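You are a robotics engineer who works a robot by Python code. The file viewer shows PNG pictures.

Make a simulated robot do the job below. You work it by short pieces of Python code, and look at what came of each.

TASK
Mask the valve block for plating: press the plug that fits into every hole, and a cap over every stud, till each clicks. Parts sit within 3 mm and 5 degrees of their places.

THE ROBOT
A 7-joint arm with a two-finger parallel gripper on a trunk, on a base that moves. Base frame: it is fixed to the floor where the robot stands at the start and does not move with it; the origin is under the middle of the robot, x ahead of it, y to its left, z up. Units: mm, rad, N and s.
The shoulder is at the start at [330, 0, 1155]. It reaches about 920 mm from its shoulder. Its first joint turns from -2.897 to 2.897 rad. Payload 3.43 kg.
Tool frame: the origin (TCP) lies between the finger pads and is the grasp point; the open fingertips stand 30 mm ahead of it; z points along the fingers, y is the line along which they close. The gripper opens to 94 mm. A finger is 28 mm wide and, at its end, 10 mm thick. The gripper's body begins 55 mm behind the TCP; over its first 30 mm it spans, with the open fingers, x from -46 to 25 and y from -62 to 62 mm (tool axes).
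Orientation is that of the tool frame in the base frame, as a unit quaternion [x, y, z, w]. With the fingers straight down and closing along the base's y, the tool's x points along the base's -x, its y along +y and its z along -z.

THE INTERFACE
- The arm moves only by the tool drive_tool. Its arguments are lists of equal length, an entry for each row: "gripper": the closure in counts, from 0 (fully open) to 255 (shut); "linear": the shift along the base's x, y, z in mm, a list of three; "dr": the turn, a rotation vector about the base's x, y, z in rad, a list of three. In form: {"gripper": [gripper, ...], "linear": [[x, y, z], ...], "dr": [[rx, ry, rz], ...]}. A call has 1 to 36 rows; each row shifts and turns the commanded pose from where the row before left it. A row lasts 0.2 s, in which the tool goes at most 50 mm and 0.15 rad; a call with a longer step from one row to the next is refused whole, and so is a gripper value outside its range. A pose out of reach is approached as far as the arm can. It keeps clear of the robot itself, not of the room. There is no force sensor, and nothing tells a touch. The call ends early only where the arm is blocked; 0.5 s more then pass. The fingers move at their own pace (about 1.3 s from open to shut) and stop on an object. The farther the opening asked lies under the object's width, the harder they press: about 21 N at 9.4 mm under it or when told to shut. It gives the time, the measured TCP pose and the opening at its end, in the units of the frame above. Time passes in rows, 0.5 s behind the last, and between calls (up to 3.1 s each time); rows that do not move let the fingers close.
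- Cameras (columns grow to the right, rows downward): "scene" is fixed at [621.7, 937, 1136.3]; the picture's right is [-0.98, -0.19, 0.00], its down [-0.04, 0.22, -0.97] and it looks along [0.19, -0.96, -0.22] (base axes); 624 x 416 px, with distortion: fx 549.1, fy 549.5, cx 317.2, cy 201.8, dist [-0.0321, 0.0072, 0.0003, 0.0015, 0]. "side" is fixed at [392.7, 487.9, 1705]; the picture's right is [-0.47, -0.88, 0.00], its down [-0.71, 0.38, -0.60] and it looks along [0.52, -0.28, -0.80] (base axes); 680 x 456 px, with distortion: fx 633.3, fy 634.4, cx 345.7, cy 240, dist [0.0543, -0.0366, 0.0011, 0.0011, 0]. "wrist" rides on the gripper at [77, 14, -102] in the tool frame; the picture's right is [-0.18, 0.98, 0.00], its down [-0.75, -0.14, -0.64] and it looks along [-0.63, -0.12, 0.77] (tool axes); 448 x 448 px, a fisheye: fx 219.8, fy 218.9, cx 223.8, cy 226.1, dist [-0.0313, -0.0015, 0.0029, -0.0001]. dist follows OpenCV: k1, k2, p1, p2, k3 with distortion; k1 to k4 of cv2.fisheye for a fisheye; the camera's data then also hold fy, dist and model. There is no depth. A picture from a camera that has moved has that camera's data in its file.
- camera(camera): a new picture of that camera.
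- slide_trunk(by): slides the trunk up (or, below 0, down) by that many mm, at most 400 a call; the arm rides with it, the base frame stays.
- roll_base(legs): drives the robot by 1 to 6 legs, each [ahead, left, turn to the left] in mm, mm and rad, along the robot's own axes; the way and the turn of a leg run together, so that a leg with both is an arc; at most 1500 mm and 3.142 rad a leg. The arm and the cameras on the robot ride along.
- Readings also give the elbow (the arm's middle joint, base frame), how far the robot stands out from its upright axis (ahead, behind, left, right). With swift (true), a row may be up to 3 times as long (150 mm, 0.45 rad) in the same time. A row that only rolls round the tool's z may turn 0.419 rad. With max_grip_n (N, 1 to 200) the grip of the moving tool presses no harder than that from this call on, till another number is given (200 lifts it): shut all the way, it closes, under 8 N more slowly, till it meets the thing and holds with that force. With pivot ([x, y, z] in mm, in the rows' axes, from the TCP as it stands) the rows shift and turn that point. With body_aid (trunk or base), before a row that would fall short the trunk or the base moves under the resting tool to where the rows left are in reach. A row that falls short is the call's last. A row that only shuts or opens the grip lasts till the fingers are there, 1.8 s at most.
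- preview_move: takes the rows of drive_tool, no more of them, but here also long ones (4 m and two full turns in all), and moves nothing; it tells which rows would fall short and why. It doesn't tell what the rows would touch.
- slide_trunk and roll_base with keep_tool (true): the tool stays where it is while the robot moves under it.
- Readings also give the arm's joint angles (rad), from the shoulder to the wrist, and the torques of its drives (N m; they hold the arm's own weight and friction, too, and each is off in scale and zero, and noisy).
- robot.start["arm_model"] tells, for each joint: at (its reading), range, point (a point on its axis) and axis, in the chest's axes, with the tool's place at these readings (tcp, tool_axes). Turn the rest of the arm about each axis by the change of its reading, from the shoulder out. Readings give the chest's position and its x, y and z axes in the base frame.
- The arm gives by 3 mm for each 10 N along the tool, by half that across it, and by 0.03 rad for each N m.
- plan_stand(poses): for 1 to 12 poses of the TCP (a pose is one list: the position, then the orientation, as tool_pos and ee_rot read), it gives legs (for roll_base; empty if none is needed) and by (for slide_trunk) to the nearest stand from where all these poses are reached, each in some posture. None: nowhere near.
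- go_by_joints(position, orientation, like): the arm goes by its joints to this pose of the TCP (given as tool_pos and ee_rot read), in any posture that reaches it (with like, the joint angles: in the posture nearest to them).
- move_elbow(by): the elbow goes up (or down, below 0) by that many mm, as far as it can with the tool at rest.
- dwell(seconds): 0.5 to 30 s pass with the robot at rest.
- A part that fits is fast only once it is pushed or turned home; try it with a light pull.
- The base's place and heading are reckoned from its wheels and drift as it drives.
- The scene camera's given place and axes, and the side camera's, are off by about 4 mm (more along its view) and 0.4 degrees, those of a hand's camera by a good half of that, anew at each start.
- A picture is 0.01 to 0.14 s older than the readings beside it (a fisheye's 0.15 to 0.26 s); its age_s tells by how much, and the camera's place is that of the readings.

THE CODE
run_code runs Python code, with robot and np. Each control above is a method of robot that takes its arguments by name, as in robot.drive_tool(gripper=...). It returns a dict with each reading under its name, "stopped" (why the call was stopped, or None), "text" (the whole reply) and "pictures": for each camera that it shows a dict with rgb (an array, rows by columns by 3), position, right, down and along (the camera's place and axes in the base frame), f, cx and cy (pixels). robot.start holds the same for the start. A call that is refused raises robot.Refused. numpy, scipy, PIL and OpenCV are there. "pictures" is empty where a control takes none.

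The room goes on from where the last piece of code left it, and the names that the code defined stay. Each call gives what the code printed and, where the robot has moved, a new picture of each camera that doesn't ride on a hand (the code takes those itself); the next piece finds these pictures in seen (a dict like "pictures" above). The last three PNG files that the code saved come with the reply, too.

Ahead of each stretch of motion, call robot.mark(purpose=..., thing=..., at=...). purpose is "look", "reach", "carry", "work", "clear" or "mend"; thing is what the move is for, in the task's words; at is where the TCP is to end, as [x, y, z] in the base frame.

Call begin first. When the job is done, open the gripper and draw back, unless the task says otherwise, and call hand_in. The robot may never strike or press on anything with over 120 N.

Request:
begin()

```text
The code runs in /workdir/runs/start0.
t: 0.0
tool_pos: [592.7, -279.4, 1071.5]
ee_rot: [0.0, 1.0, 0.0, 0.0]
opening: 94.1
joint angles: [-0.086, 1.473, 1.136, 1.948, -1.641, -2.011, -1.857]
joint torques: [-0.11, 19.07, -7.85, -0.46, -0.87, -0.08, -0.18]
elbow: [704.3, -2.7, 1136.6]
trunk travel left (down, up): [-350.0, 260.0]
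robot x, y, heading: [-1.9, 1.4, -0.003]
stands out: [766.0, 450.0, 290.0, 347.0]
chest position: [331.3, -0.4, 1155.4]
chest axes: [[1.0, 0.0, -0.0002], [0.0, 1.0, 0.0], [0.0002, 0.0, 1.0]]
at 0 s; pictures: scene, side
```

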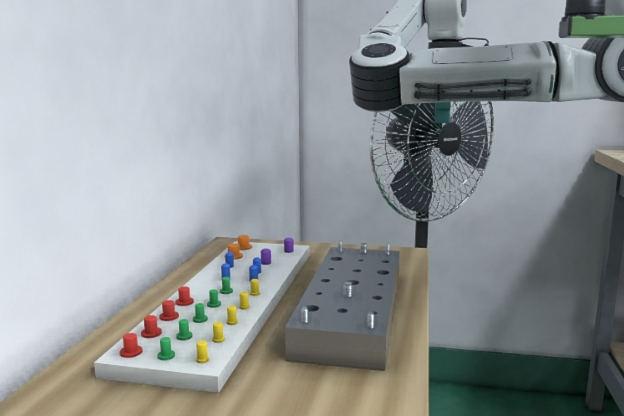

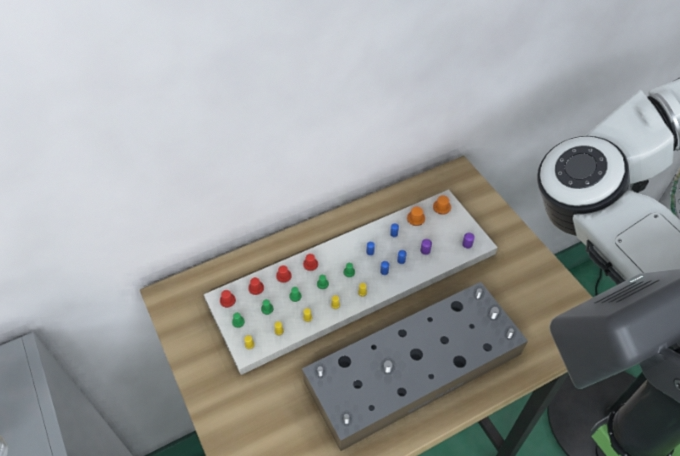

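```python
import cv2, json
from PIL import Image
print(robot.start.keys())
for k,v in robot.start.items():
    if k!='pictures': print(k, v)
P=robot.start['pictures']
for k in P:
    print(k,{a:b for a,b in P[k].items() if a!='rgb'})
def crop(rgb,x0,y0,x1,y1,s,name):
    im=cv2.resize(rgb[y0:y1,x0:x1],None,fx=s,fy=s,interpolation=cv2.INTER_CUBIC)
    Image.fromarray(im).save(name)
crop(P['side']['rgb'],190,170,550,456,4,'side.png')
crop(P['scene']['rgb'],80,220,420,400,4,'scene.png')
w=robot.camera(camera='wrist')
print(w['text'])
Image.fromarray(cv2.resize(w['pictures']['wrist']['rgb'],None,fx=2,fy=2,interpolation=cv2.INTER_CUBIC)).save('wrist.png')
print({a:b for a,b in w['pictures']['wrist'].items() if a!='rgb'})
```

```text
dict_keys(['stopped', 'text', 't', 'tool_pos', 'ee_rot', 'opening', 'joint angles', 'joint torques', 'elbow', 'trunk travel left (down, up)', 'robot x, y, heading', 'stands out', 'chest position', 'chest axes', 'pictures', 'arm_model'])
stopped None
text t: 0.0
tool_pos: [592.7, -279.4, 1071.5]
ee_rot: [0.0, 1.0, 0.0, 0.0]
opening: 94.1
joint angles: [-0.086, 1.473, 1.136, 1.948, -1.641, -2.011, -1.857]
joint torques: [-0.11, 19.07, -7.85, -0.46, -0.87, -0.08, -0.18]
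elbow: [704.3, -2.7, 1136.6]
trunk travel left (down, up): [-350.0, 260.0]
robot x, y, heading: [-1.9, 1.4, -0.003]
stands out: [766.0, 450.0, 290.0, 347.0]
chest position: [331.3, -0.4, 1155.4]
chest axes: [[1.0, 0.0, -0.0002], [0.0, 1.0, 0.0], [0.0002, 0.0, 1.0]]
t 0.0
tool_pos [592.7, -279.4, 1071.5]
ee_rot [0.0, 1.0, 0.0, 0.0]
opening 94.1
joint angles [-0.086, 1.473, 1.136, 1.948, -1.641, -2.011, -1.857]
joint torques [-0.11, 19.07, -7.85, -0.46, -0.87, -0.08, -0.18]
elbow [704.3, -2.7, 1136.6]
trunk travel left (down, up) [-350.0, 260.0]
robot x, y, heading [-1.9, 1.4, -0.003]
stands out [766.0, 450.0, 290.0, 347.0]
chest position [331.3, -0.4, 1155.4]
chest axes [[1.0, 0.0, -0.0002], [0.0, 1.0, 0.0], [0.0002, 0.0, 1.0]]
arm_model {'at': [-0.08552, 1.47306, 1.13691, 1.94796, -1.64113, -2.0101, -1.85686], 'range': [[-2.86234, 2.86234], [-1.15192, 2.16421], [-2.56563, 2.56563], [0.03491, 2.56563], [-2.86234, 2.86234], [-2.00713, 2.00713], [-3.00197, 3.00197]], 'point': [[-0.3, 0.0, 100.3], [-0.2, 0.0, 0.3], [110.1, 9.5, -10.5], [372.1, -2.2, -20.1], [381.4, -103.1, 27.0], [262.3, -279.2, 122.1], [262.4, -279.2, 52.1]], 'axis': [[0.0002, 0.0, -1.0], [0.0855, -0.9963, 0.0], [0.9916, 0.0851, -0.0973], [-0.052, -0.4264, -0.903], [-0.2552, -0.8685, 0.4249], [-0.9594, 0.282, 0.0], [0.0001, 0.0004, -1.0]], 'slides': [False, False, False, False, False, False, False], 'tcp': [262.4, -279.1, -82.9], 'tool_axes': [[-1.0, -0.0003, -0.0001], [-0.0003, 1.0, 0.0004], [0.0001, 0.0004, -1.0]]}
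scene {'position': array([ 621.7,  937. , 1136.3]), 'right': array([-0.9816, -0.191 ,  0.    ]), 'down': array([-0.0427,  0.2193, -0.9747]), 'along': array([ 0.1862, -0.9568, -0.2234]), 'f': 549.1, 'cx': 317.2, 'cy': 201.8, 'fy': 549.5, 'dist': array([-0.0321,  0.0072,  0.0003,  0.0015,  0.    ]), 'model': 'radial', 'age_s': 0.027}
wrist {'position': array([ 515.6, -265.5, 1173. ]), 'right': array([0.1832, 0.9831, 0.0018]), 'down': array([ 0.7547, -0.1418,  0.6405]), 'along': array([ 0.6299, -0.1161, -0.768 ]), 'f': 219.8, 'cx': 223.8, 'cy': 226.1, 'fy': 218.9, 'dist': array([-0.0313, -0.0015,  0.0029, -0.0001]), 'model': 'fisheye', 'age_s': 0.203}
side {'position': array([ 392.7,  487.9, 1705. ]), 'right': array([-0.4735, -0.8808,  0.    ]), 'down': array([-0.7077,  0.3805, -0.5953]), 'along': array([ 0.5243, -0.2819, -0.8035]), 'f': 633.3, 'cx': 345.7, 'cy': 240.0, 'fy': 634.4, 'dist': array([ 0.0543, -0.0366,  0.0011,  0.0011,  0.    ]), 'model': 'radial', 'age_s': 0.032}
taken
{'position': array([ 515.6, -265.5, 1173. ]), 'right': array([0.1832, 0.9831, 0.0018]), 'down': array([ 0.7547, -0.1418,  0.6405]), 'along': array([ 0.6299, -0.1161, -0.768 ]), 'f': 219.8, 'cx': 223.8, 'cy': 226.1, 'fy': 218.9, 'dist': array([-0.0313, -0.0015,  0.0029, -0.0001]), 'model': 'fisheye', 'age_s': 0.203}
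at 0 s; pictures: side.png, scene.png, wrist.png
```

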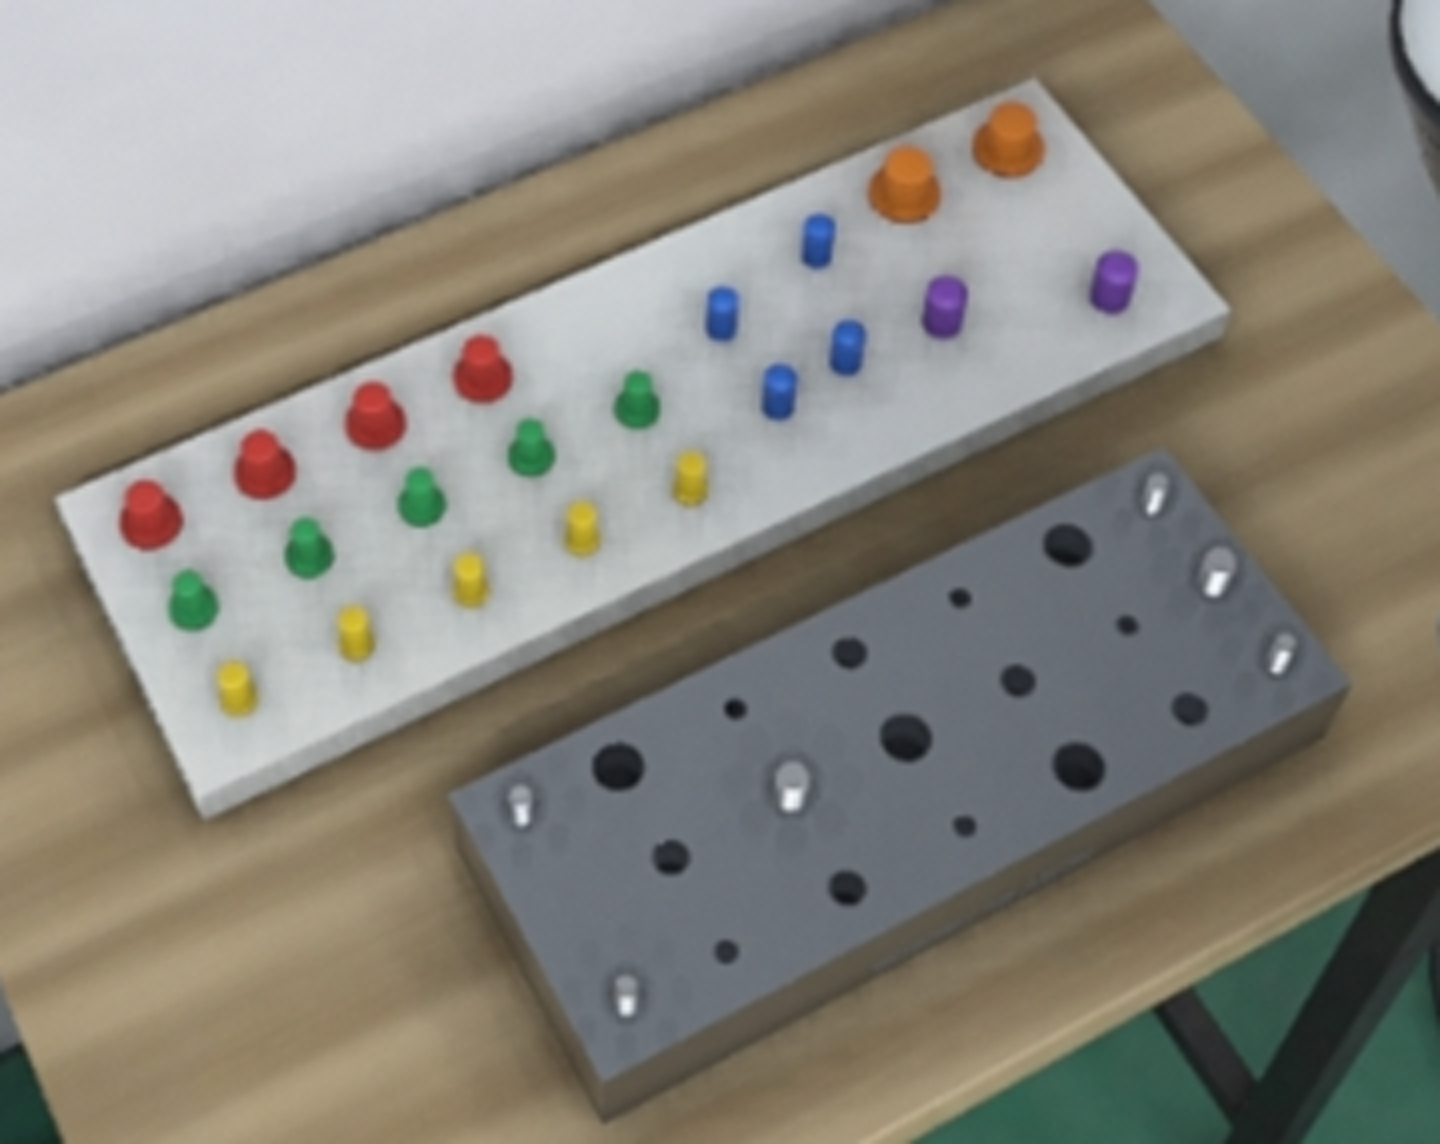

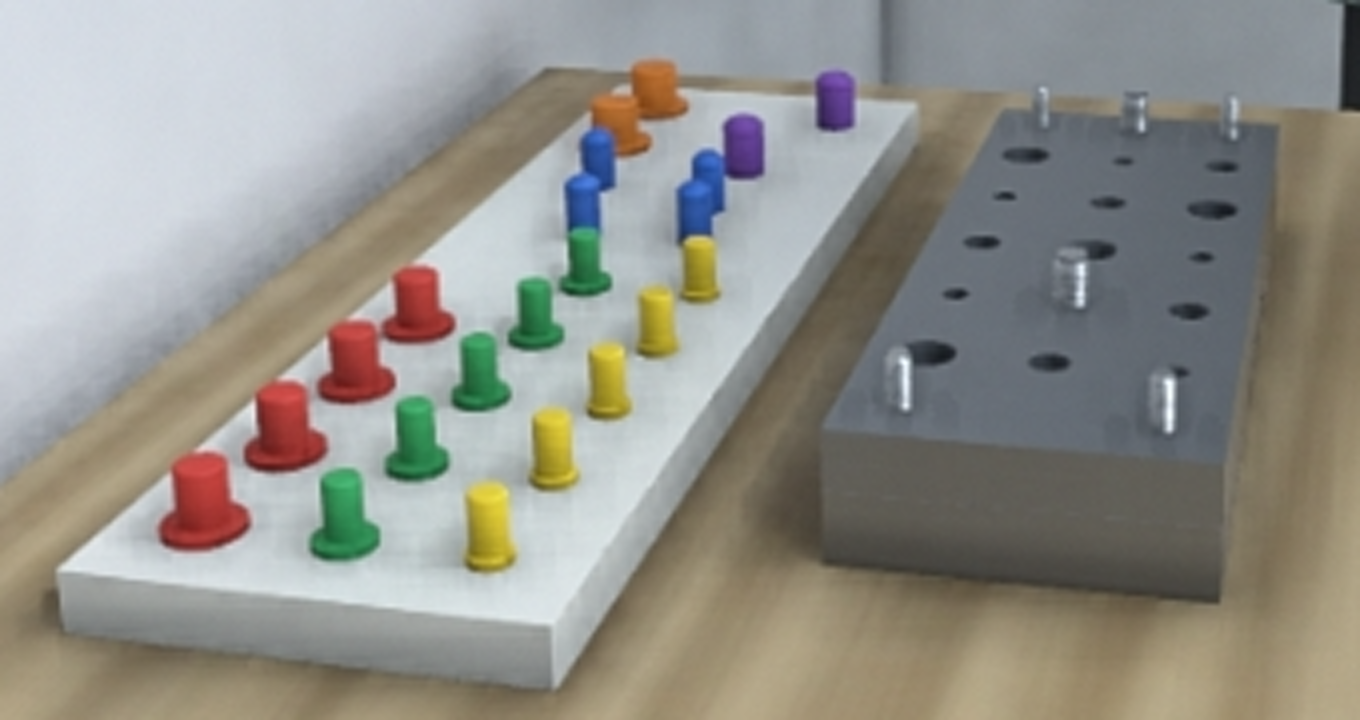

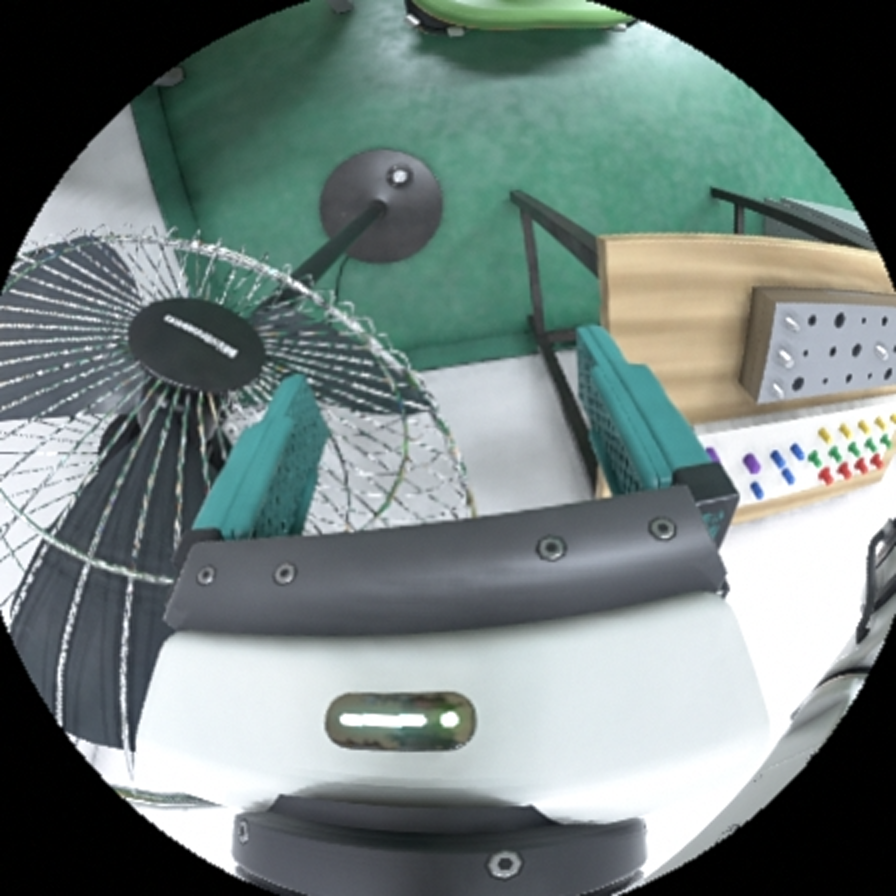

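```python
np.set_printoptions(precision=2,suppress=True,linewidth=160)
from scipy.spatial.transform import Rotation as Rot
from scipy.optimize import least_squares
def camR(c):
    R=np.array([c['right'],c['down'],c['along']],float)
    U,S,Vt=np.linalg.svd(R); return U@Vt
def Kmat(c): return np.array([[c['f'],0,c['cx']],[0,c['fy'],c['cy']],[0,0,1.]])
def projc(c,Xc):
    Xc=np.atleast_2d(Xc).astype(float)
    d=c['dist']
    if c['model']=='fisheye':
        r=np.hypot(Xc[:,0],Xc[:,1]); th=np.arctan2(r,Xc[:,2])
        td=th*(1+d[0]*th**2+d[1]*th**4+d[2]*th**6+d[3]*th**8)
        s=td/np.maximum(r,1e-9)
        return np.c_[c['f']*Xc[:,0]*s+c['cx'],c['fy']*Xc[:,1]*s+c['cy']]
    x=Xc[:,0]/Xc[:,2];y=Xc[:,1]/Xc[:,2];r2=x*x+y*y
    k=1+d[0]*r2+d[1]*r2**2+d[4]*r2**3
    xd=x*k+2*d[2]*x*y+d[3]*(r2+2*x*x); yd=y*k+d[2]*(r2+2*y*y)+2*d[3]*x*y
    return np.c_[c['f']*xd+c['cx'],c['fy']*yd+c['cy']]
def proj(c,X):
    X=np.atleast_2d(X)
    return projc(c,(X-c['position'])@camR(c).T)
def rayc(c,uv):
    uv=np.atleast_2d(uv).astype(float)
    if c['model']=='fisheye':
        d=c['dist']
        x=(uv[:,0]-c['cx'])/c['f'];y=(uv[:,1]-c['cy'])/c['fy'];td=np.hypot(x,y);th=td.copy()
        for i in range(20):
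            th=td/(1+d[0]*th**2+d[1]*th**4+d[2]*th**6+d[3]*th**8)
        s=np.sin(th)/np.maximum(td,1e-9)
        return np.c_[x*s,y*s,np.cos(th)]
    p=cv2.undistortPoints(uv.reshape(-1,1,2),Kmat(c),np.array(c['dist'])).reshape(-1,2)
    v=np.c_[p,np.ones(len(p))]; return v/np.linalg.norm(v,axis=1)[:,None]
def ray(c,uv): return rayc(c,uv)@camR(c)
def onz(c,uv,z):
    v=ray(c,uv); t=(z-c['position'][2])/v[:,2]; return c['position']+v*t[:,None]
def tri(obs):
    A=np.zeros((3,3));b=np.zeros(3)
    for c,uv in obs:
        v=ray(c,uv)[0];M=np.eye(3)-np.outer(v,v);A+=M;b+=M@c['position']
    X=np.linalg.solve(A,b)
    return X,[ (proj(c,X)[0]-uv).round(1) for c,uv in obs]
S=P['side'];C=P['scene']
sd=lambda x,y:np.array([190+(x+.5)/4-.5,170+(y+.5)/4-.5])
sc=lambda x,y:np.array([80+(x+.5)/4-.5,220+(y+.5)/4-.5])
holes={'L1':((618,767),(929,353)),'S1':((735,709),(956,294)),'M1':((850,653),(982,242)),'S2':((960,598),(1005,196)),'L2':((1068,545),(1026,155)),
'M2':((671,857),(1049,362)),'L3':((906,738),(1092,250)),'M3':((1018,680),(1108,203)),'S3':((1127,625),(1124,161)),
'S4':((726,952),(1177,372)),'M4':((848,888),(1189,311)),'S5':((964,826),(1202,257)),'L4':((1079,767),(1212,210)),'M5':((1190,709),(1222,166))}
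H0={}
for k,(a,b) in holes.items():
    X,e=tri([(S,sd(*a)),(C,sc(*b))]);H0[k]=X;print(k,X,e)
oth={'blk_c1':((449,796),(824,429)),'blk_c2':((603,1078),(1225,461)),'blk_c3':((1350,683),(1279,125)),'blk_c4':((1162,449),(1003,110)),'blk_c2b':((606,1120),(1220,602)),
'tr1':((55,498),(58,571)),'tr2':((203,797),(555,625)),'tr3':((1229,309),(918,102)),'tr2b':((206,820),(555,688)),
'R1top':((146,493),(200,459)),'R2top':((261,443),(281,387)),'R3top':((373,395),(353,326)),'R4top':((482,348),(415,271)),
'G1top':((189,580),(341,474)),'G2':((306,528),(415,401)),'G3':((420,477),(478,338)),'G4':((530,428),(534,282)),'G5':((638,380),(584,232)),
'Y1':((233,671),(487,488)),'Y2':((353,615),(551,413)),'Y3':((469,563),(606,348)),'Y4':((582,511),(656,290)),'Y5':((691,461),(699,240)),
'B1':((723,297),(582,178)),'B2':((820,223),(597,132)),'B3':((781,375),(694,184)),'B4':((850,330),(708,154)),'P1':((948,289),(743,119)),'P2':((1118,264),(835,75)),
'O1':((909,163),(615,98)),'O2':((1014,118),(654,65)),
'st1':((519,794),(898,350)),'st2':((625,985),(1163,373)),'stL1':((792,773),(1071,253)),'st3':((1158,482),(1042,88)),'stL2':((1220,560),(1135,94)),'st4':((1285,642),(1231,96))}
O0={}
for k,(a,b) in oth.items():
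    X,e=tri([(S,sd(*a)),(C,sc(*b))]);O0[k]=X;print(k,X,e)
```

```text
L1 [755.68 294.37 847.12] [array([0.6, 1.3]), array([-1.5, -0.7])]
S1 [756.07 244.71 847.12] [array([0.5, 1.1]), array([-1.2, -0.5])]
M1 [755.93 194.63 847.09] [array([0.5, 1. ]), array([-1. , -0.5])]
S2 [755.98 145.13 847.31] [array([0.6, 1.1]), array([-1.1, -0.5])]
L2 [755.83  95.33 847.36] [array([0.6, 1.1]), array([-1.1, -0.5])]
M2 [716.35 294.14 847.03] [array([0.5, 1. ]), array([-1.1, -0.5])]
L3 [715.8  194.81 847.13] [array([0.6, 1.2]), array([-1.2, -0.5])]
M3 [716.16 145.03 847.22] [array([0.6, 1.2]), array([-1.1, -0.5])]
S3 [715.87  95.65 847.55] [array([0.6, 1.2]), array([-1.2, -0.5])]
S4 [675.98 294.35 847.29] [array([0.5, 1.3]), array([-1.4, -0.6])]
M4 [676.33 244.19 846.97] [array([0.5, 1.1]), array([-1.1, -0.5])]
S5 [676.26 195.08 847.49] [array([0.6, 1.2]), array([-1.2, -0.5])]
L4 [676.32 145.01 847.05] [array([0.5, 1.1]), array([-1. , -0.4])]
M5 [676.15  95.57 847.83] [array([0.5, 1. ]), array([-1. , -0.4])]
blk_c1 [775.1  354.08 847.01] [array([0.6, 1.2]), array([-1.4, -0.7])]
blk_c2 [657.01 353.26 847.63] [array([0.6, 1.5]), array([-1.7, -0.8])]
blk_c3 [656.67  36.5  847.52] [array([0.6, 1.3]), array([-1.1, -0.5])]
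blk_c4 [775.18  37.03 847.13] [array([0.6, 1. ]), array([-0.9, -0.4])]
blk_c2b [657.36 352.2  802.21] [array([0.5, 1.6]), array([-1.8, -0.8])]
tr1 [980.34 433.56 821.17] [array([0.8, 1. ]), array([-1.7, -0.8])]
tr2 [830.94 431.43 820.46] [array([0.5, 0.9]), array([-1.3, -0.7])]
tr3 [830.02 -42.08 823.36] [array([0.7, 1.2]), array([-1.1, -0.5])]
tr2b [831.02 432.9  802.08] [array([0.4, 0.8]), array([-1.1, -0.6])]
R1top [950.97 402.52 843.5 ] [array([0.6, 0.9]), array([-1.3, -0.7])]
R2top [950.8  353.09 843.97] [array([0.6, 0.8]), array([-1.2, -0.6])]
R3top [950.51 303.55 843.81] [array([0.6, 0.9]), array([-1.2, -0.6])]
R4top [950.48 253.98 843.96] [array([0.5, 0.8]), array([-1. , -0.5])]
G1top [906.25 402.65 843.35] [array([0.6, 0.9]), array([-1.3, -0.7])]
G2 [905.79 353.27 843.62] [array([0.6, 1. ]), array([-1.3, -0.7])]
G3 [905.93 303.57 843.39] [array([0.6, 1. ]), array([-1.3, -0.6])]
G4 [905.66 254.34 843.66] [array([0.6, 1. ]), array([-1.2, -0.6])]
G5 [905.4  204.69 843.89] [array([0.6, 1. ]), array([-1.2, -0.6])]
Y1 [861.3  403.14 843.87] [array([0.6, 1. ]), array([-1.5, -0.7])]
Y2 [861.4  353.22 843.82] [array([0.7, 1.1]), array([-1.5, -0.7])]
Y3 [861.13 303.86 843.79] [array([0.6, 1. ]), array([-1.2, -0.6])]
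Y4 [860.72 254.17 844.19] [array([0.6, 1. ]), array([-1.2, -0.6])]
Y5 [860.62 204.79 844.13] [array([0.6, 1.1]), array([-1.2, -0.6])]
B1 [924.52 153.97 846.17] [array([0.5, 0.8]), array([-0.9, -0.5])]
B2 [938.61  98.13 846.48] [array([0.6, 0.8]), array([-0.9, -0.5])]
B3 [878.59 152.73 846.44] [array([0.5, 0.9]), array([-1. , -0.5])]
B4 [884.37 116.04 846.33] [array([0.6, 1. ]), array([-1. , -0.5])]
P1 [883.08  68.89 846.44] [array([0.6, 0.9]), array([-0.9, -0.5])]
P2 [859.8   -0.96 846.97] [array([0.6, 1. ]), array([-0.9, -0.5])]
O1 [949.23  46.32 845.13] [array([0.6, 1. ]), array([-1. , -0.5])]
O2 [949.36  -8.43 844.57] [array([0.6, 1. ]), array([-1. , -0.5])]
st1 [756.33 334.52 865.13] [array([0.4, 0.9]), array([-1. , -0.5])]
st2 [676.64 334.33 864.57] [array([0.5, 1.2]), array([-1.3, -0.6])]
stL1 [716.73 244.34 864.87] [array([0.6, 1.2]), array([-1.3, -0.6])]
st3 [755.52  56.32 864.18] [array([0.7, 1.2]), array([-1.1, -0.5])]
stL2 [716.15  55.78 863.66] [array([0.6, 1.2]), array([-1.1, -0.5])]
st4 [675.99  56.37 865.26] [array([0.6, 1.2]), array([-1.1, -0.5])]
at 0 s; pictures: none, as the robot has not moved
```

```python
from scipy.ndimage import map_coordinates
def ortho(c,x0,x1,y0,y1,z,s):
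    xs=np.arange(x0,x1,1/s);ys=np.arange(y0,y1,1/s)
    Y,X=np.meshgrid(ys,xs)
    uv=proj(c,np.c_[X.ravel(),Y.ravel(),np.full(X.size,z)]).astype(np.float32)
    return cv2.remap(c['rgb'],uv[:,0].reshape(X.shape),uv[:,1].reshape(X.shape),cv2.INTER_CUBIC)
o=ortho(S,620,1060,-120,520,847,2.2);Image.fromarray(o).save('o.png')
for k,X in H0.items():
    Xs=onz(S,sd(*holes[k][0]),847)[0]
    o=ortho(S,Xs[0]-16,Xs[0]+16,Xs[1]-16,Xs[1]+16,847,8).astype(float).mean(2)
    bg=np.median(np.r_[o[0],o[-1],o[:,0],o[:,-1]]);fg=np.percentile(o,2)
    m=o<(bg+fg)/2
    print(k,round(2*np.sqrt(m.sum()/np.pi)/8,1),round(bg),round(fg))
print('table',onz(S,[[140,289],[462,155],[600,305],[565,372],[385,455],[205,455]],802))
print('table scene',onz(C,[[216,237],[428,249],[428,415],[0,400]],802))
q=[0,1,0,0]
poses=[[951,403,855]+q,[951,403,900]+q,[676,335,880]+q,[676,56,880]+q,[676,56,940]+q,[860,-1,855]+q,[938,98,855]+q]
r=robot.plan_stand(poses=poses);print(r['text'])
```

```text
L1 18.7 116 27
S1 8.2 116 35
M1 13.0 115 43
S2 8.2 113 43
L2 18.3 111 24
M2 12.9 115 38
L3 18.7 113 27
M3 13.0 111 43
S3 8.1 108 48
S4 8.4 114 52
M4 12.9 112 35
S5 8.1 111 49
L4 18.7 108 25
M5 13.1 105 47
table [[1055.3   522.    802.  ]
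 [1056.58 -128.28  802.  ]
 [ 668.96 -132.63  802.  ]
 [ 603.36   -5.08  802.  ]
 [ 623.92  300.76  802.  ]
 [ 744.5   524.1   802.  ]]
table scene [[1048.1  -123.88  802.  ]
 [ 604.66 -125.66  802.  ]
 [ 605.49  432.91  802.  ]
 [1052.09  496.7   802.  ]]
legs: [[150.0, 150.0, 0.0]]
by: 0.0
at 0 s; pictures: scene, side, o.png
```

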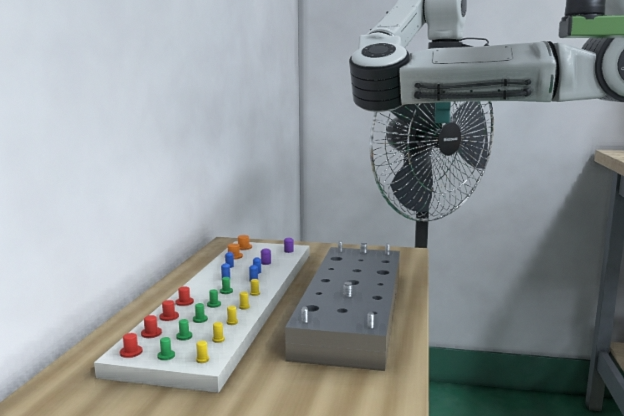

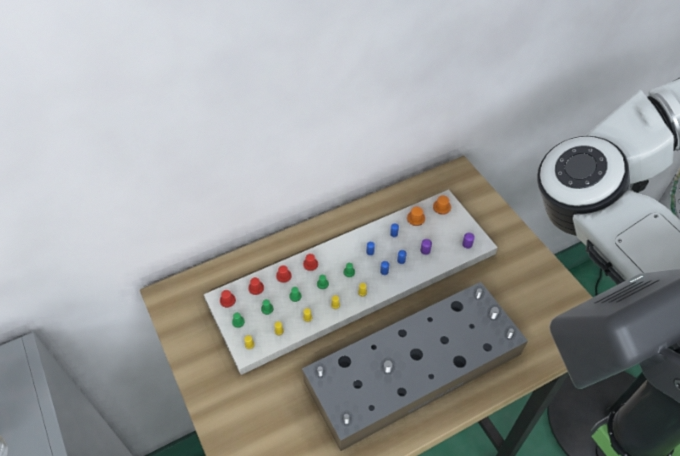

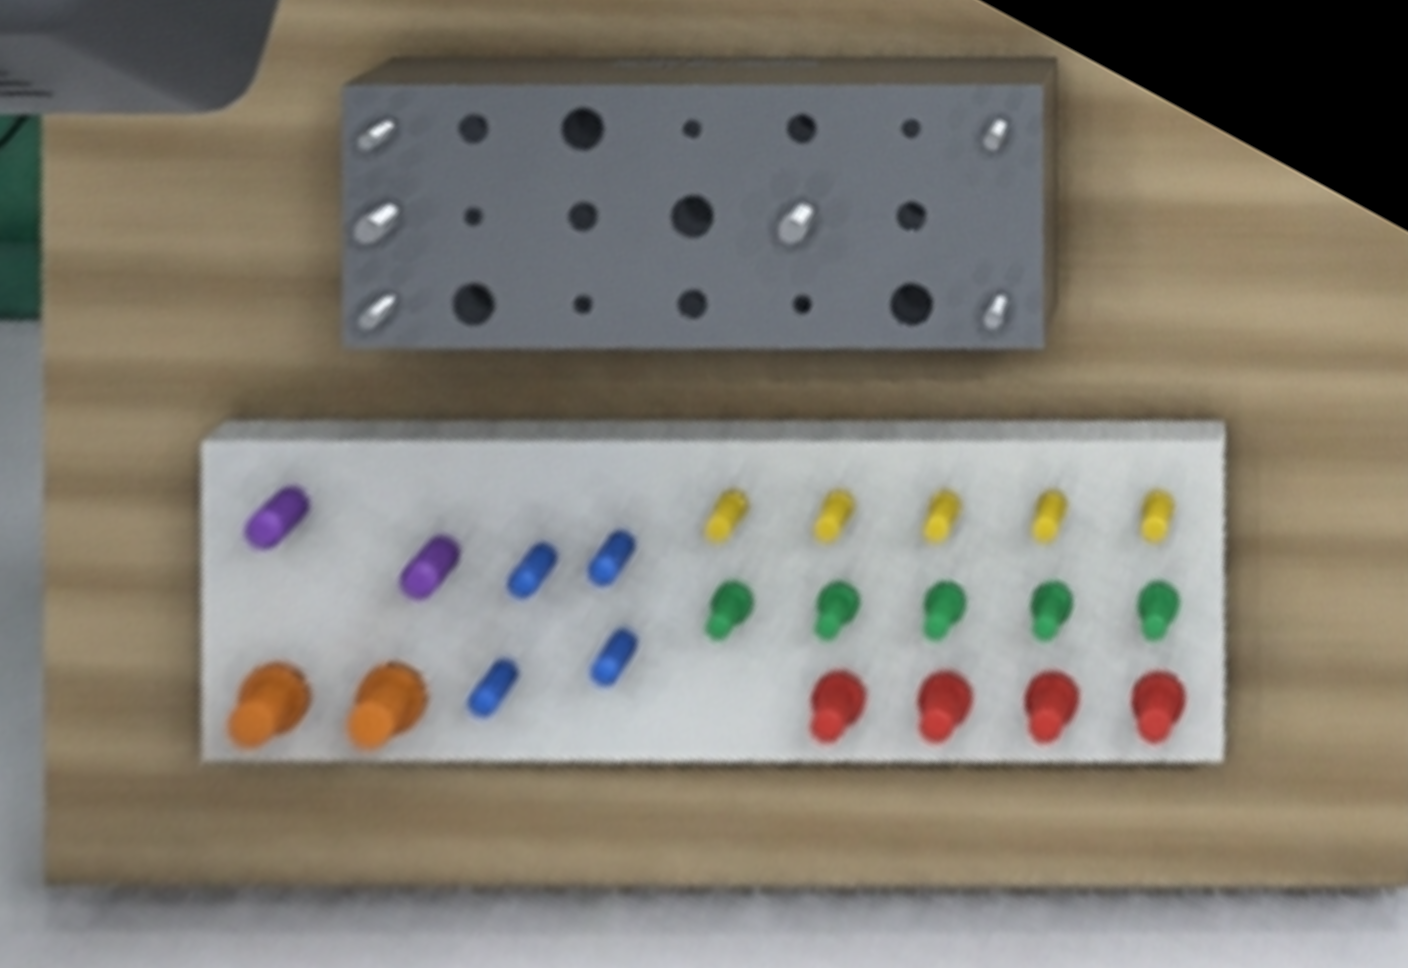

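```python
crop(C['rgb'],0,0,624,416,2.4,'scene.png');crop(S['rgb'],0,0,680,456,2.2,'side.png')
W0=w['pictures']['wrist']
print('floor pts',onz(W0,[[205,8],[215,16],[260,17],[310,14],[191,103],[257,97],[357,95],[267,160]],0))
print('base at z150',onz(W0,[[205,5],[215,12],[260,14],[310,12]],150))
print('table corner',onz(W0,[[299,118],[300,247]],802))
print('fan hub',tri([(W0,np.array([98,172])),(C,np.array([451,138]))]))
```

```text
floor pts [[  96.57 -278.38    0.  ]
 [ 158.72 -240.35    0.  ]
 [ 194.89  -23.4     0.  ]
 [ 168.6   248.43    0.  ]
 [ 626.82 -456.96    0.  ]
 [ 655.88 -115.88    0.  ]
 [ 653.48  486.91    0.  ]
 [1033.2  -106.14    0.  ]]
base at z150 [[ 133.13 -273.6   150.  ]
 [ 182.36 -239.48  150.  ]
 [ 219.32  -51.25  150.  ]
 [ 201.21  185.01  150.  ]]
table corner [[ 604.26 -149.46  802.  ]
 [ 923.11 -145.38  802.  ]]
fan hub (array([ 563.82, -400.58,  995.12]), [array([-0.8, -5.1]), array([-2.1, -0.8])])
at 0 s; pictures: scene.png, side.png
```

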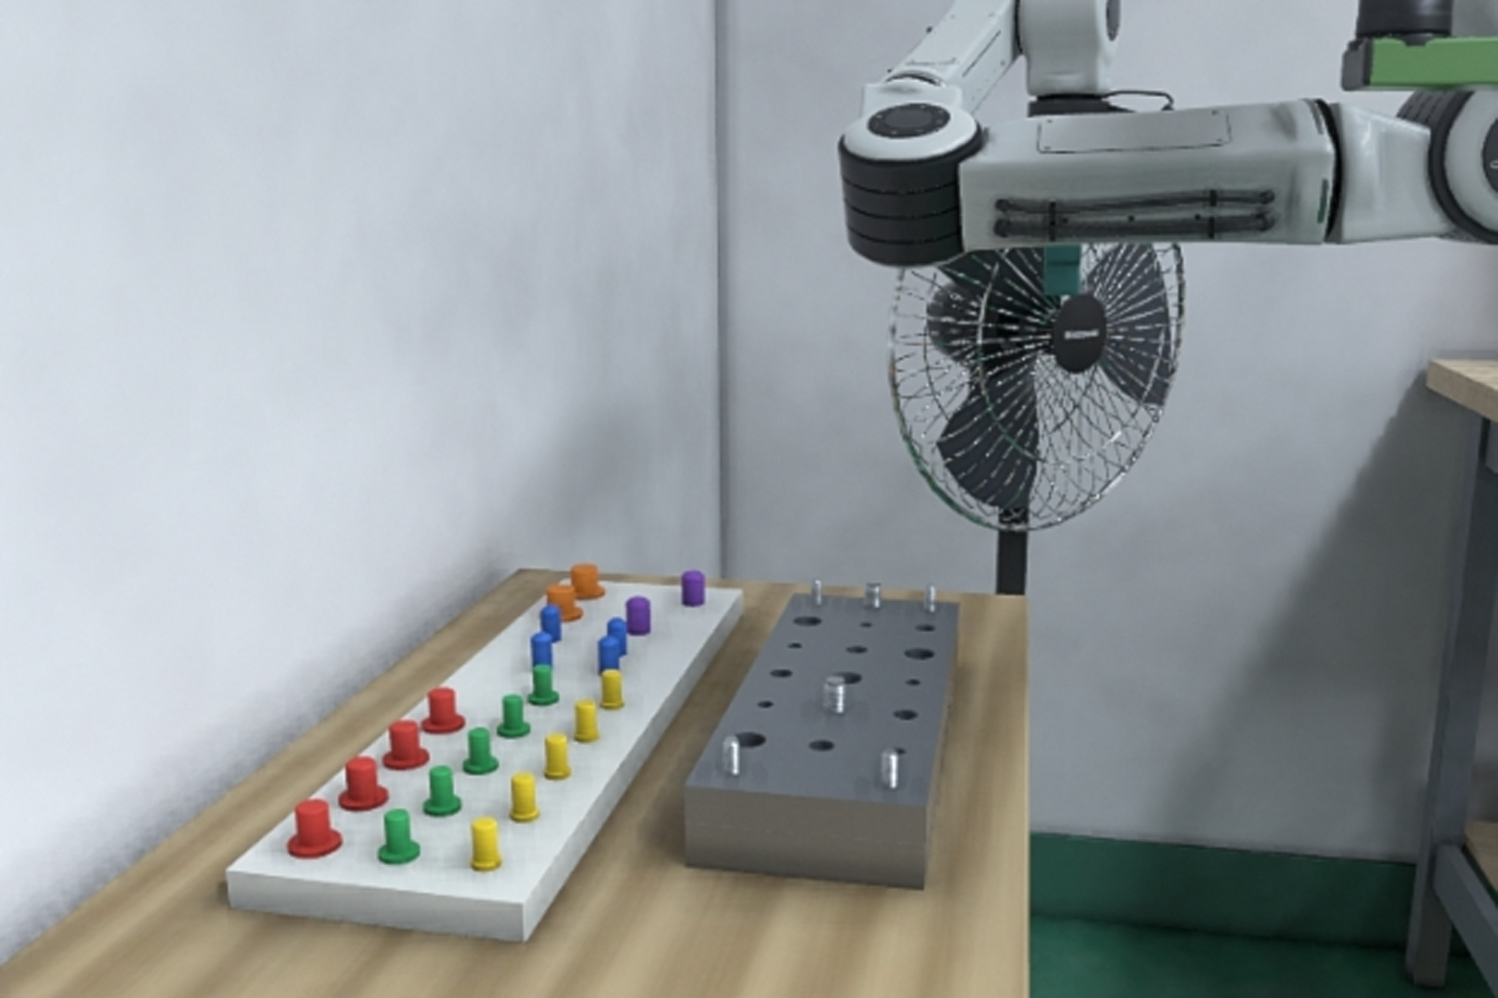

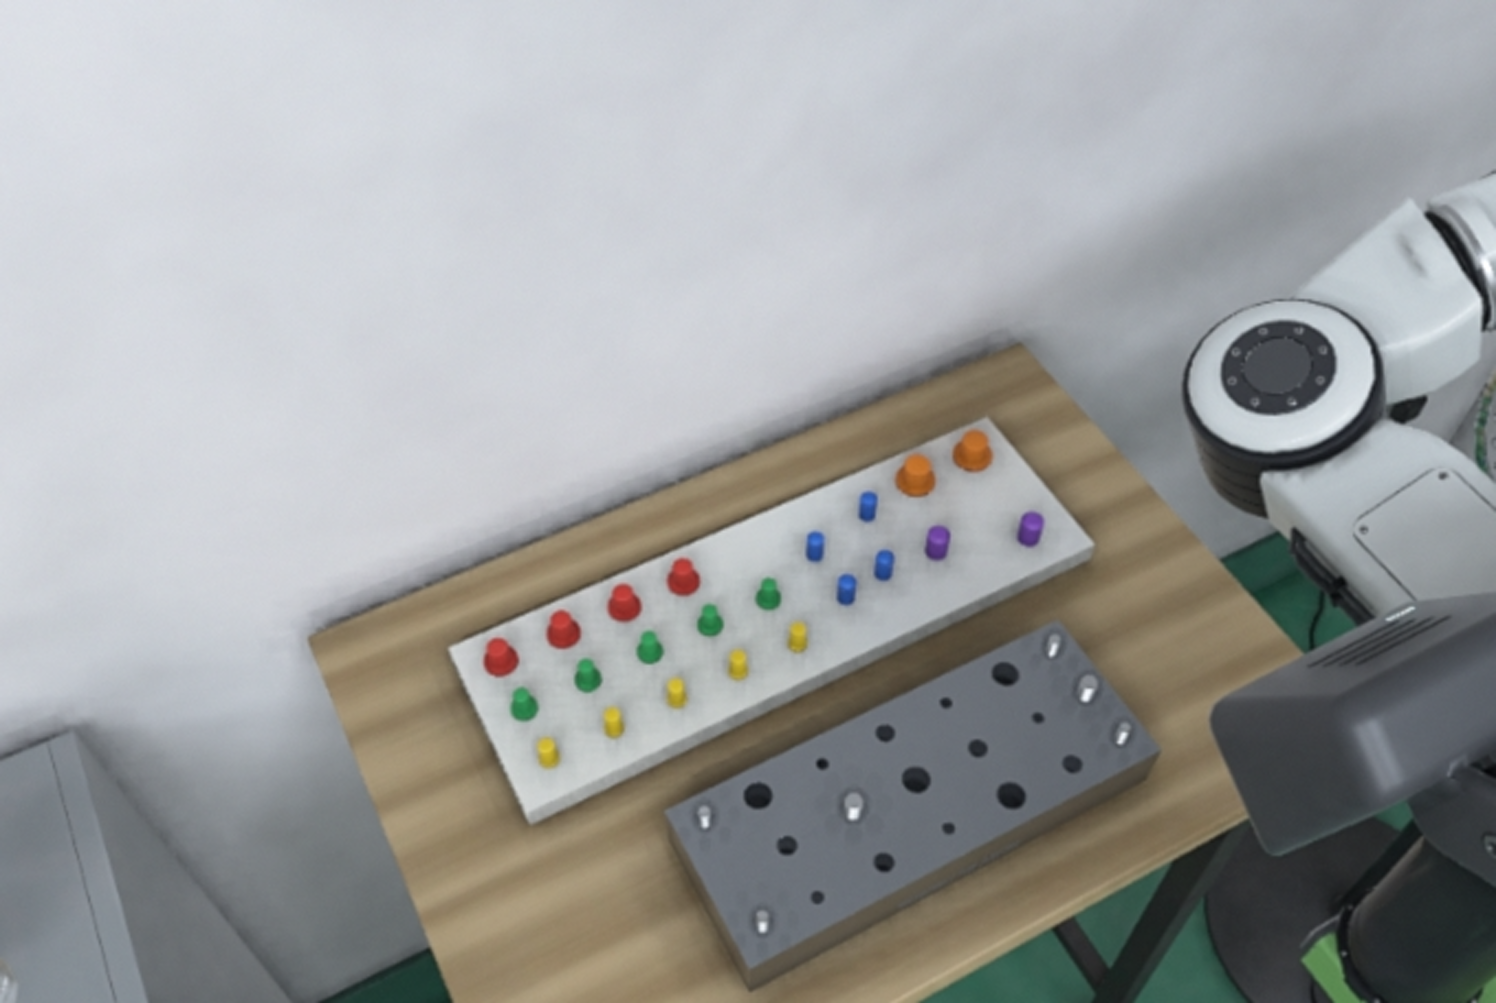

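```python
robot.mark(purpose='reach',thing='first red plug (stand in front of the tray and block)',at=[665,-105,1071])
r=robot.roll_base(legs=[[72,175,0]])
print(r['text'])
LOG=[]
def snap(tag):
    w=robot.camera(camera='wrist'); c=w['pictures']['wrist']; c['tag']=tag
    c['tool']=np.array(last['tool_pos'],float); c['q']=np.array(last['ee_rot'],float); c['opening']=last['opening']
    LOG.append(c); return c
last=r
c=snap('after roll')
print({a:b for a,b in c.items() if a!='rgb'})
def show(c,name='w.png',s=2.5,box=None):
    if box is None: box=(0,0,448,448)
    crop(c['rgb'],*box,s,name)
show(c)
```

```text
t: 1.7
tool_pos: [661.9, -111.3, 1071.1]
ee_rot: [0.001, 1.0, 0.0, 0.0]
opening: 94.1
joint angles: [-0.086, 1.473, 1.136, 1.948, -1.641, -2.011, -1.857]
joint torques: [-0.25, 19.51, -7.68, -0.5, -0.89, -0.09, -0.19]
elbow: [771.9, 163.8, 1131.5]
trunk travel left (down, up): [-350.0, 260.0]
robot x, y, heading: [70.5, 171.0, -0.005]
stands out: [766.0, 450.0, 334.0, 347.0]
chest position: [400.6, 167.3, 1154.5]
chest axes: [[1.0, -0.0024, -0.0003], [0.0024, 1.0, -0.0001], [0.0003, 0.0001, 1.0]]
{'position': array([ 585.6,  -96.7, 1173.7]), 'right': array([ 0.19,  0.98, -0.  ]), 'down': array([ 0.75, -0.14,  0.64]), 'along': array([ 0.63, -0.12, -0.77]), 'f': 219.8, 'cx': 223.8, 'cy': 226.1, 'fy': 218.9, 'dist': array([-0.03, -0.  ,  0.  , -0.  ]), 'model': 'fisheye', 'age_s': 0.226, 'tag': 'after roll', 'tool': array([ 661.9, -111.3, 1071.1]), 'q': array([0., 1., 0., 0.]), 'opening': 94.1}
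at 2 s; pictures: scene, side, w.png
```

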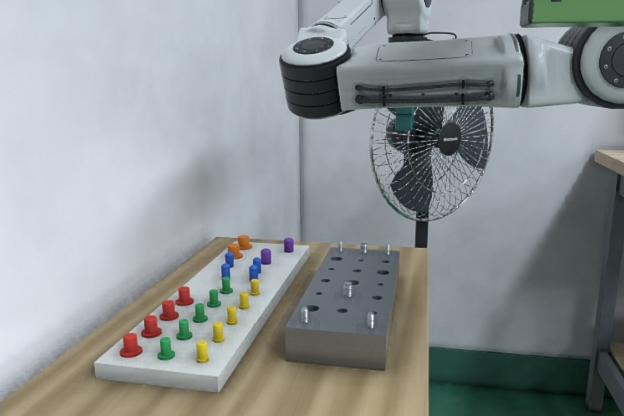

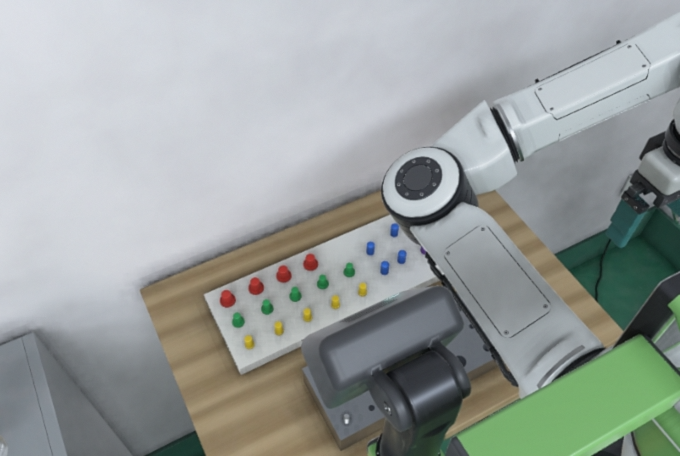

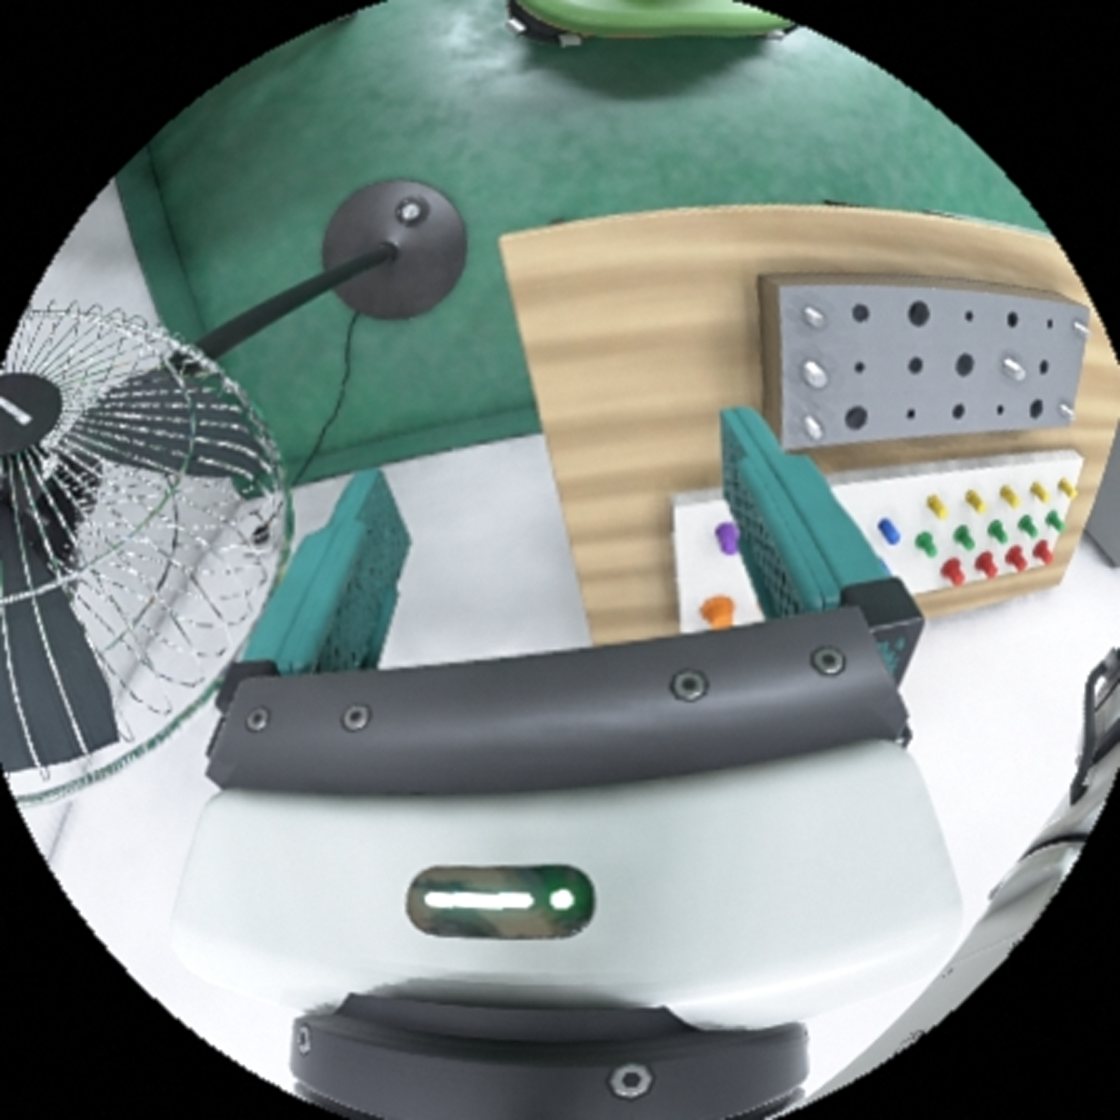

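```python
np.set_printoptions(precision=3,suppress=True,linewidth=160)
cmd=np.array(last['tool_pos'],float)
def G(open_mm): return int(np.clip(round(255*(1-open_mm/94.)),0,255))
grip=0
def smooth_path(pts,vmax=45,acc=16,blend=0):
    # pts: polyline incl. start; corners rounded; returns row end points
    pts=[np.array(p,float) for p in pts]
    dense=[pts[0]]
    for i in range(1,len(pts)-1):
        a,b,c_=pts[i-1],pts[i],pts[i+1]
        la=min(blend,np.linalg.norm(b-a)*(1 if i==1 else .5));lc=min(blend,np.linalg.norm(c_-b)*(1 if i==len(pts)-2 else .5))
        p0=b+(a-b)/np.linalg.norm(a-b)*la;p2=b+(c_-b)/np.linalg.norm(c_-b)*lc
        for t in np.linspace(0,1,15): dense.append((1-t)**2*p0+2*t*(1-t)*b+t*t*p2)
    dense.append(pts[-1]);dense=np.array(dense)
    s=np.r_[0,np.cumsum(np.linalg.norm(np.diff(dense,axis=0),axis=1))];L=s[-1]
    for n in range(1,60):
        v=np.array([min(vmax,acc*(k+.6),acc*(n-k-.4)) for k in range(n)])
        if v.sum()>=L: break
    ss=np.cumsum(v)/v.sum()*L
    return np.array([[np.interp(x,s,dense[:,j]) for j in range(3)] for x in ss])
def drive(points,grips,dr=None,**kw):
    global cmd,last,grip
    points=np.atleast_2d(np.array(points,float))
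    lin=np.diff(np.vstack([cmd,points]),axis=0)
    if np.isscalar(grips): grips=[grips]*len(lin)
    if dr is None: dr=np.zeros((len(lin),3))
    r=robot.drive_tool(gripper=[int(g) for g in grips],linear=lin.round(3).tolist(),dr=np.array(dr).tolist(),**kw)
    cmd=points[-1].copy();last=r;grip=int(grips[-1])
    print('cmd',cmd.round(1),'meas',r['tool_pos'],'d',(np.array(r['tool_pos'])-cmd).round(1),'q',r['ee_rot'],'open',r['opening'],'stop',r['stopped'],'t',r['t'])
    return r
def preview(points,g=0):
    lin=np.diff(np.vstack([cmd,points]),axis=0)
    return robot.preview_move(gripper=[g]*len(lin),linear=lin.tolist(),dr=[[0,0,0]]*len(lin))['text']
print(preview([[745,110,960],[950,254,890],[951,403,850],[676,335,870],[676,195,870],[676,56,870],[676,56,930],[860,0,850]]))
robot.mark(purpose='reach',thing='red plug',at=[950,254,857])
pts=smooth_path([cmd,[745,120,955]])
r=drive(pts,np.linspace(0,G(60),len(pts)+1)[1:].round())
print(r['text'])
c=snap('way1');show(c)
print({a:b for a,b in c.items() if a!='rgb'})
```

```text
every row is in reach
cmd [745. 120. 955.] meas [746.9, 118.8, 955.3] d [ 1.9 -1.2  0.3] q [0.002, 1.0, -0.001, 0.0] open 60.3 stop None t 4.0
t: 4.0
tool_pos: [746.9, 118.8, 955.3]
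ee_rot: [0.002, 1.0, -0.001, 0.0]
opening: 60.3
joint angles: [-0.906, 1.438, 1.464, 2.129, -1.511, -1.728, -1.208]
joint torques: [0.02, 17.56, -8.24, 0.54, -0.97, -0.19, -0.23]
elbow: [654.5, 436.3, 1113.6]
joints allow a turn about the tool's z of: [1.222, -1.745]
trunk travel left (down, up): [-350.0, 260.0]
robot x, y, heading: [70.5, 171.0, -0.005]
stands out: [783.0, 450.0, 340.0, 338.0]
chest position: [400.5, 167.3, 1154.7]
chest axes: [[1.0, -0.0024, -0.0002], [0.0024, 1.0, -0.0001], [0.0002, 0.0001, 1.0]]
{'position': array([ 668.5,  134.8, 1057.1]), 'right': array([ 0.19 ,  0.982, -0.002]), 'down': array([ 0.751, -0.144,  0.644]), 'along': array([ 0.632, -0.124, -0.765]), 'f': 219.8, 'cx': 223.8, 'cy': 226.1, 'fy': 218.9, 'dist': array([-0.031, -0.002,  0.003, -0.   ]), 'model': 'fisheye', 'age_s': 0.229, 'tag': 'way1', 'tool': array([746.9, 118.8, 955.3]), 'q': array([ 0.002,  1.   , -0.001,  0.   ]), 'opening': 60.3}
at 4 s; pictures: scene, side, w.png
```

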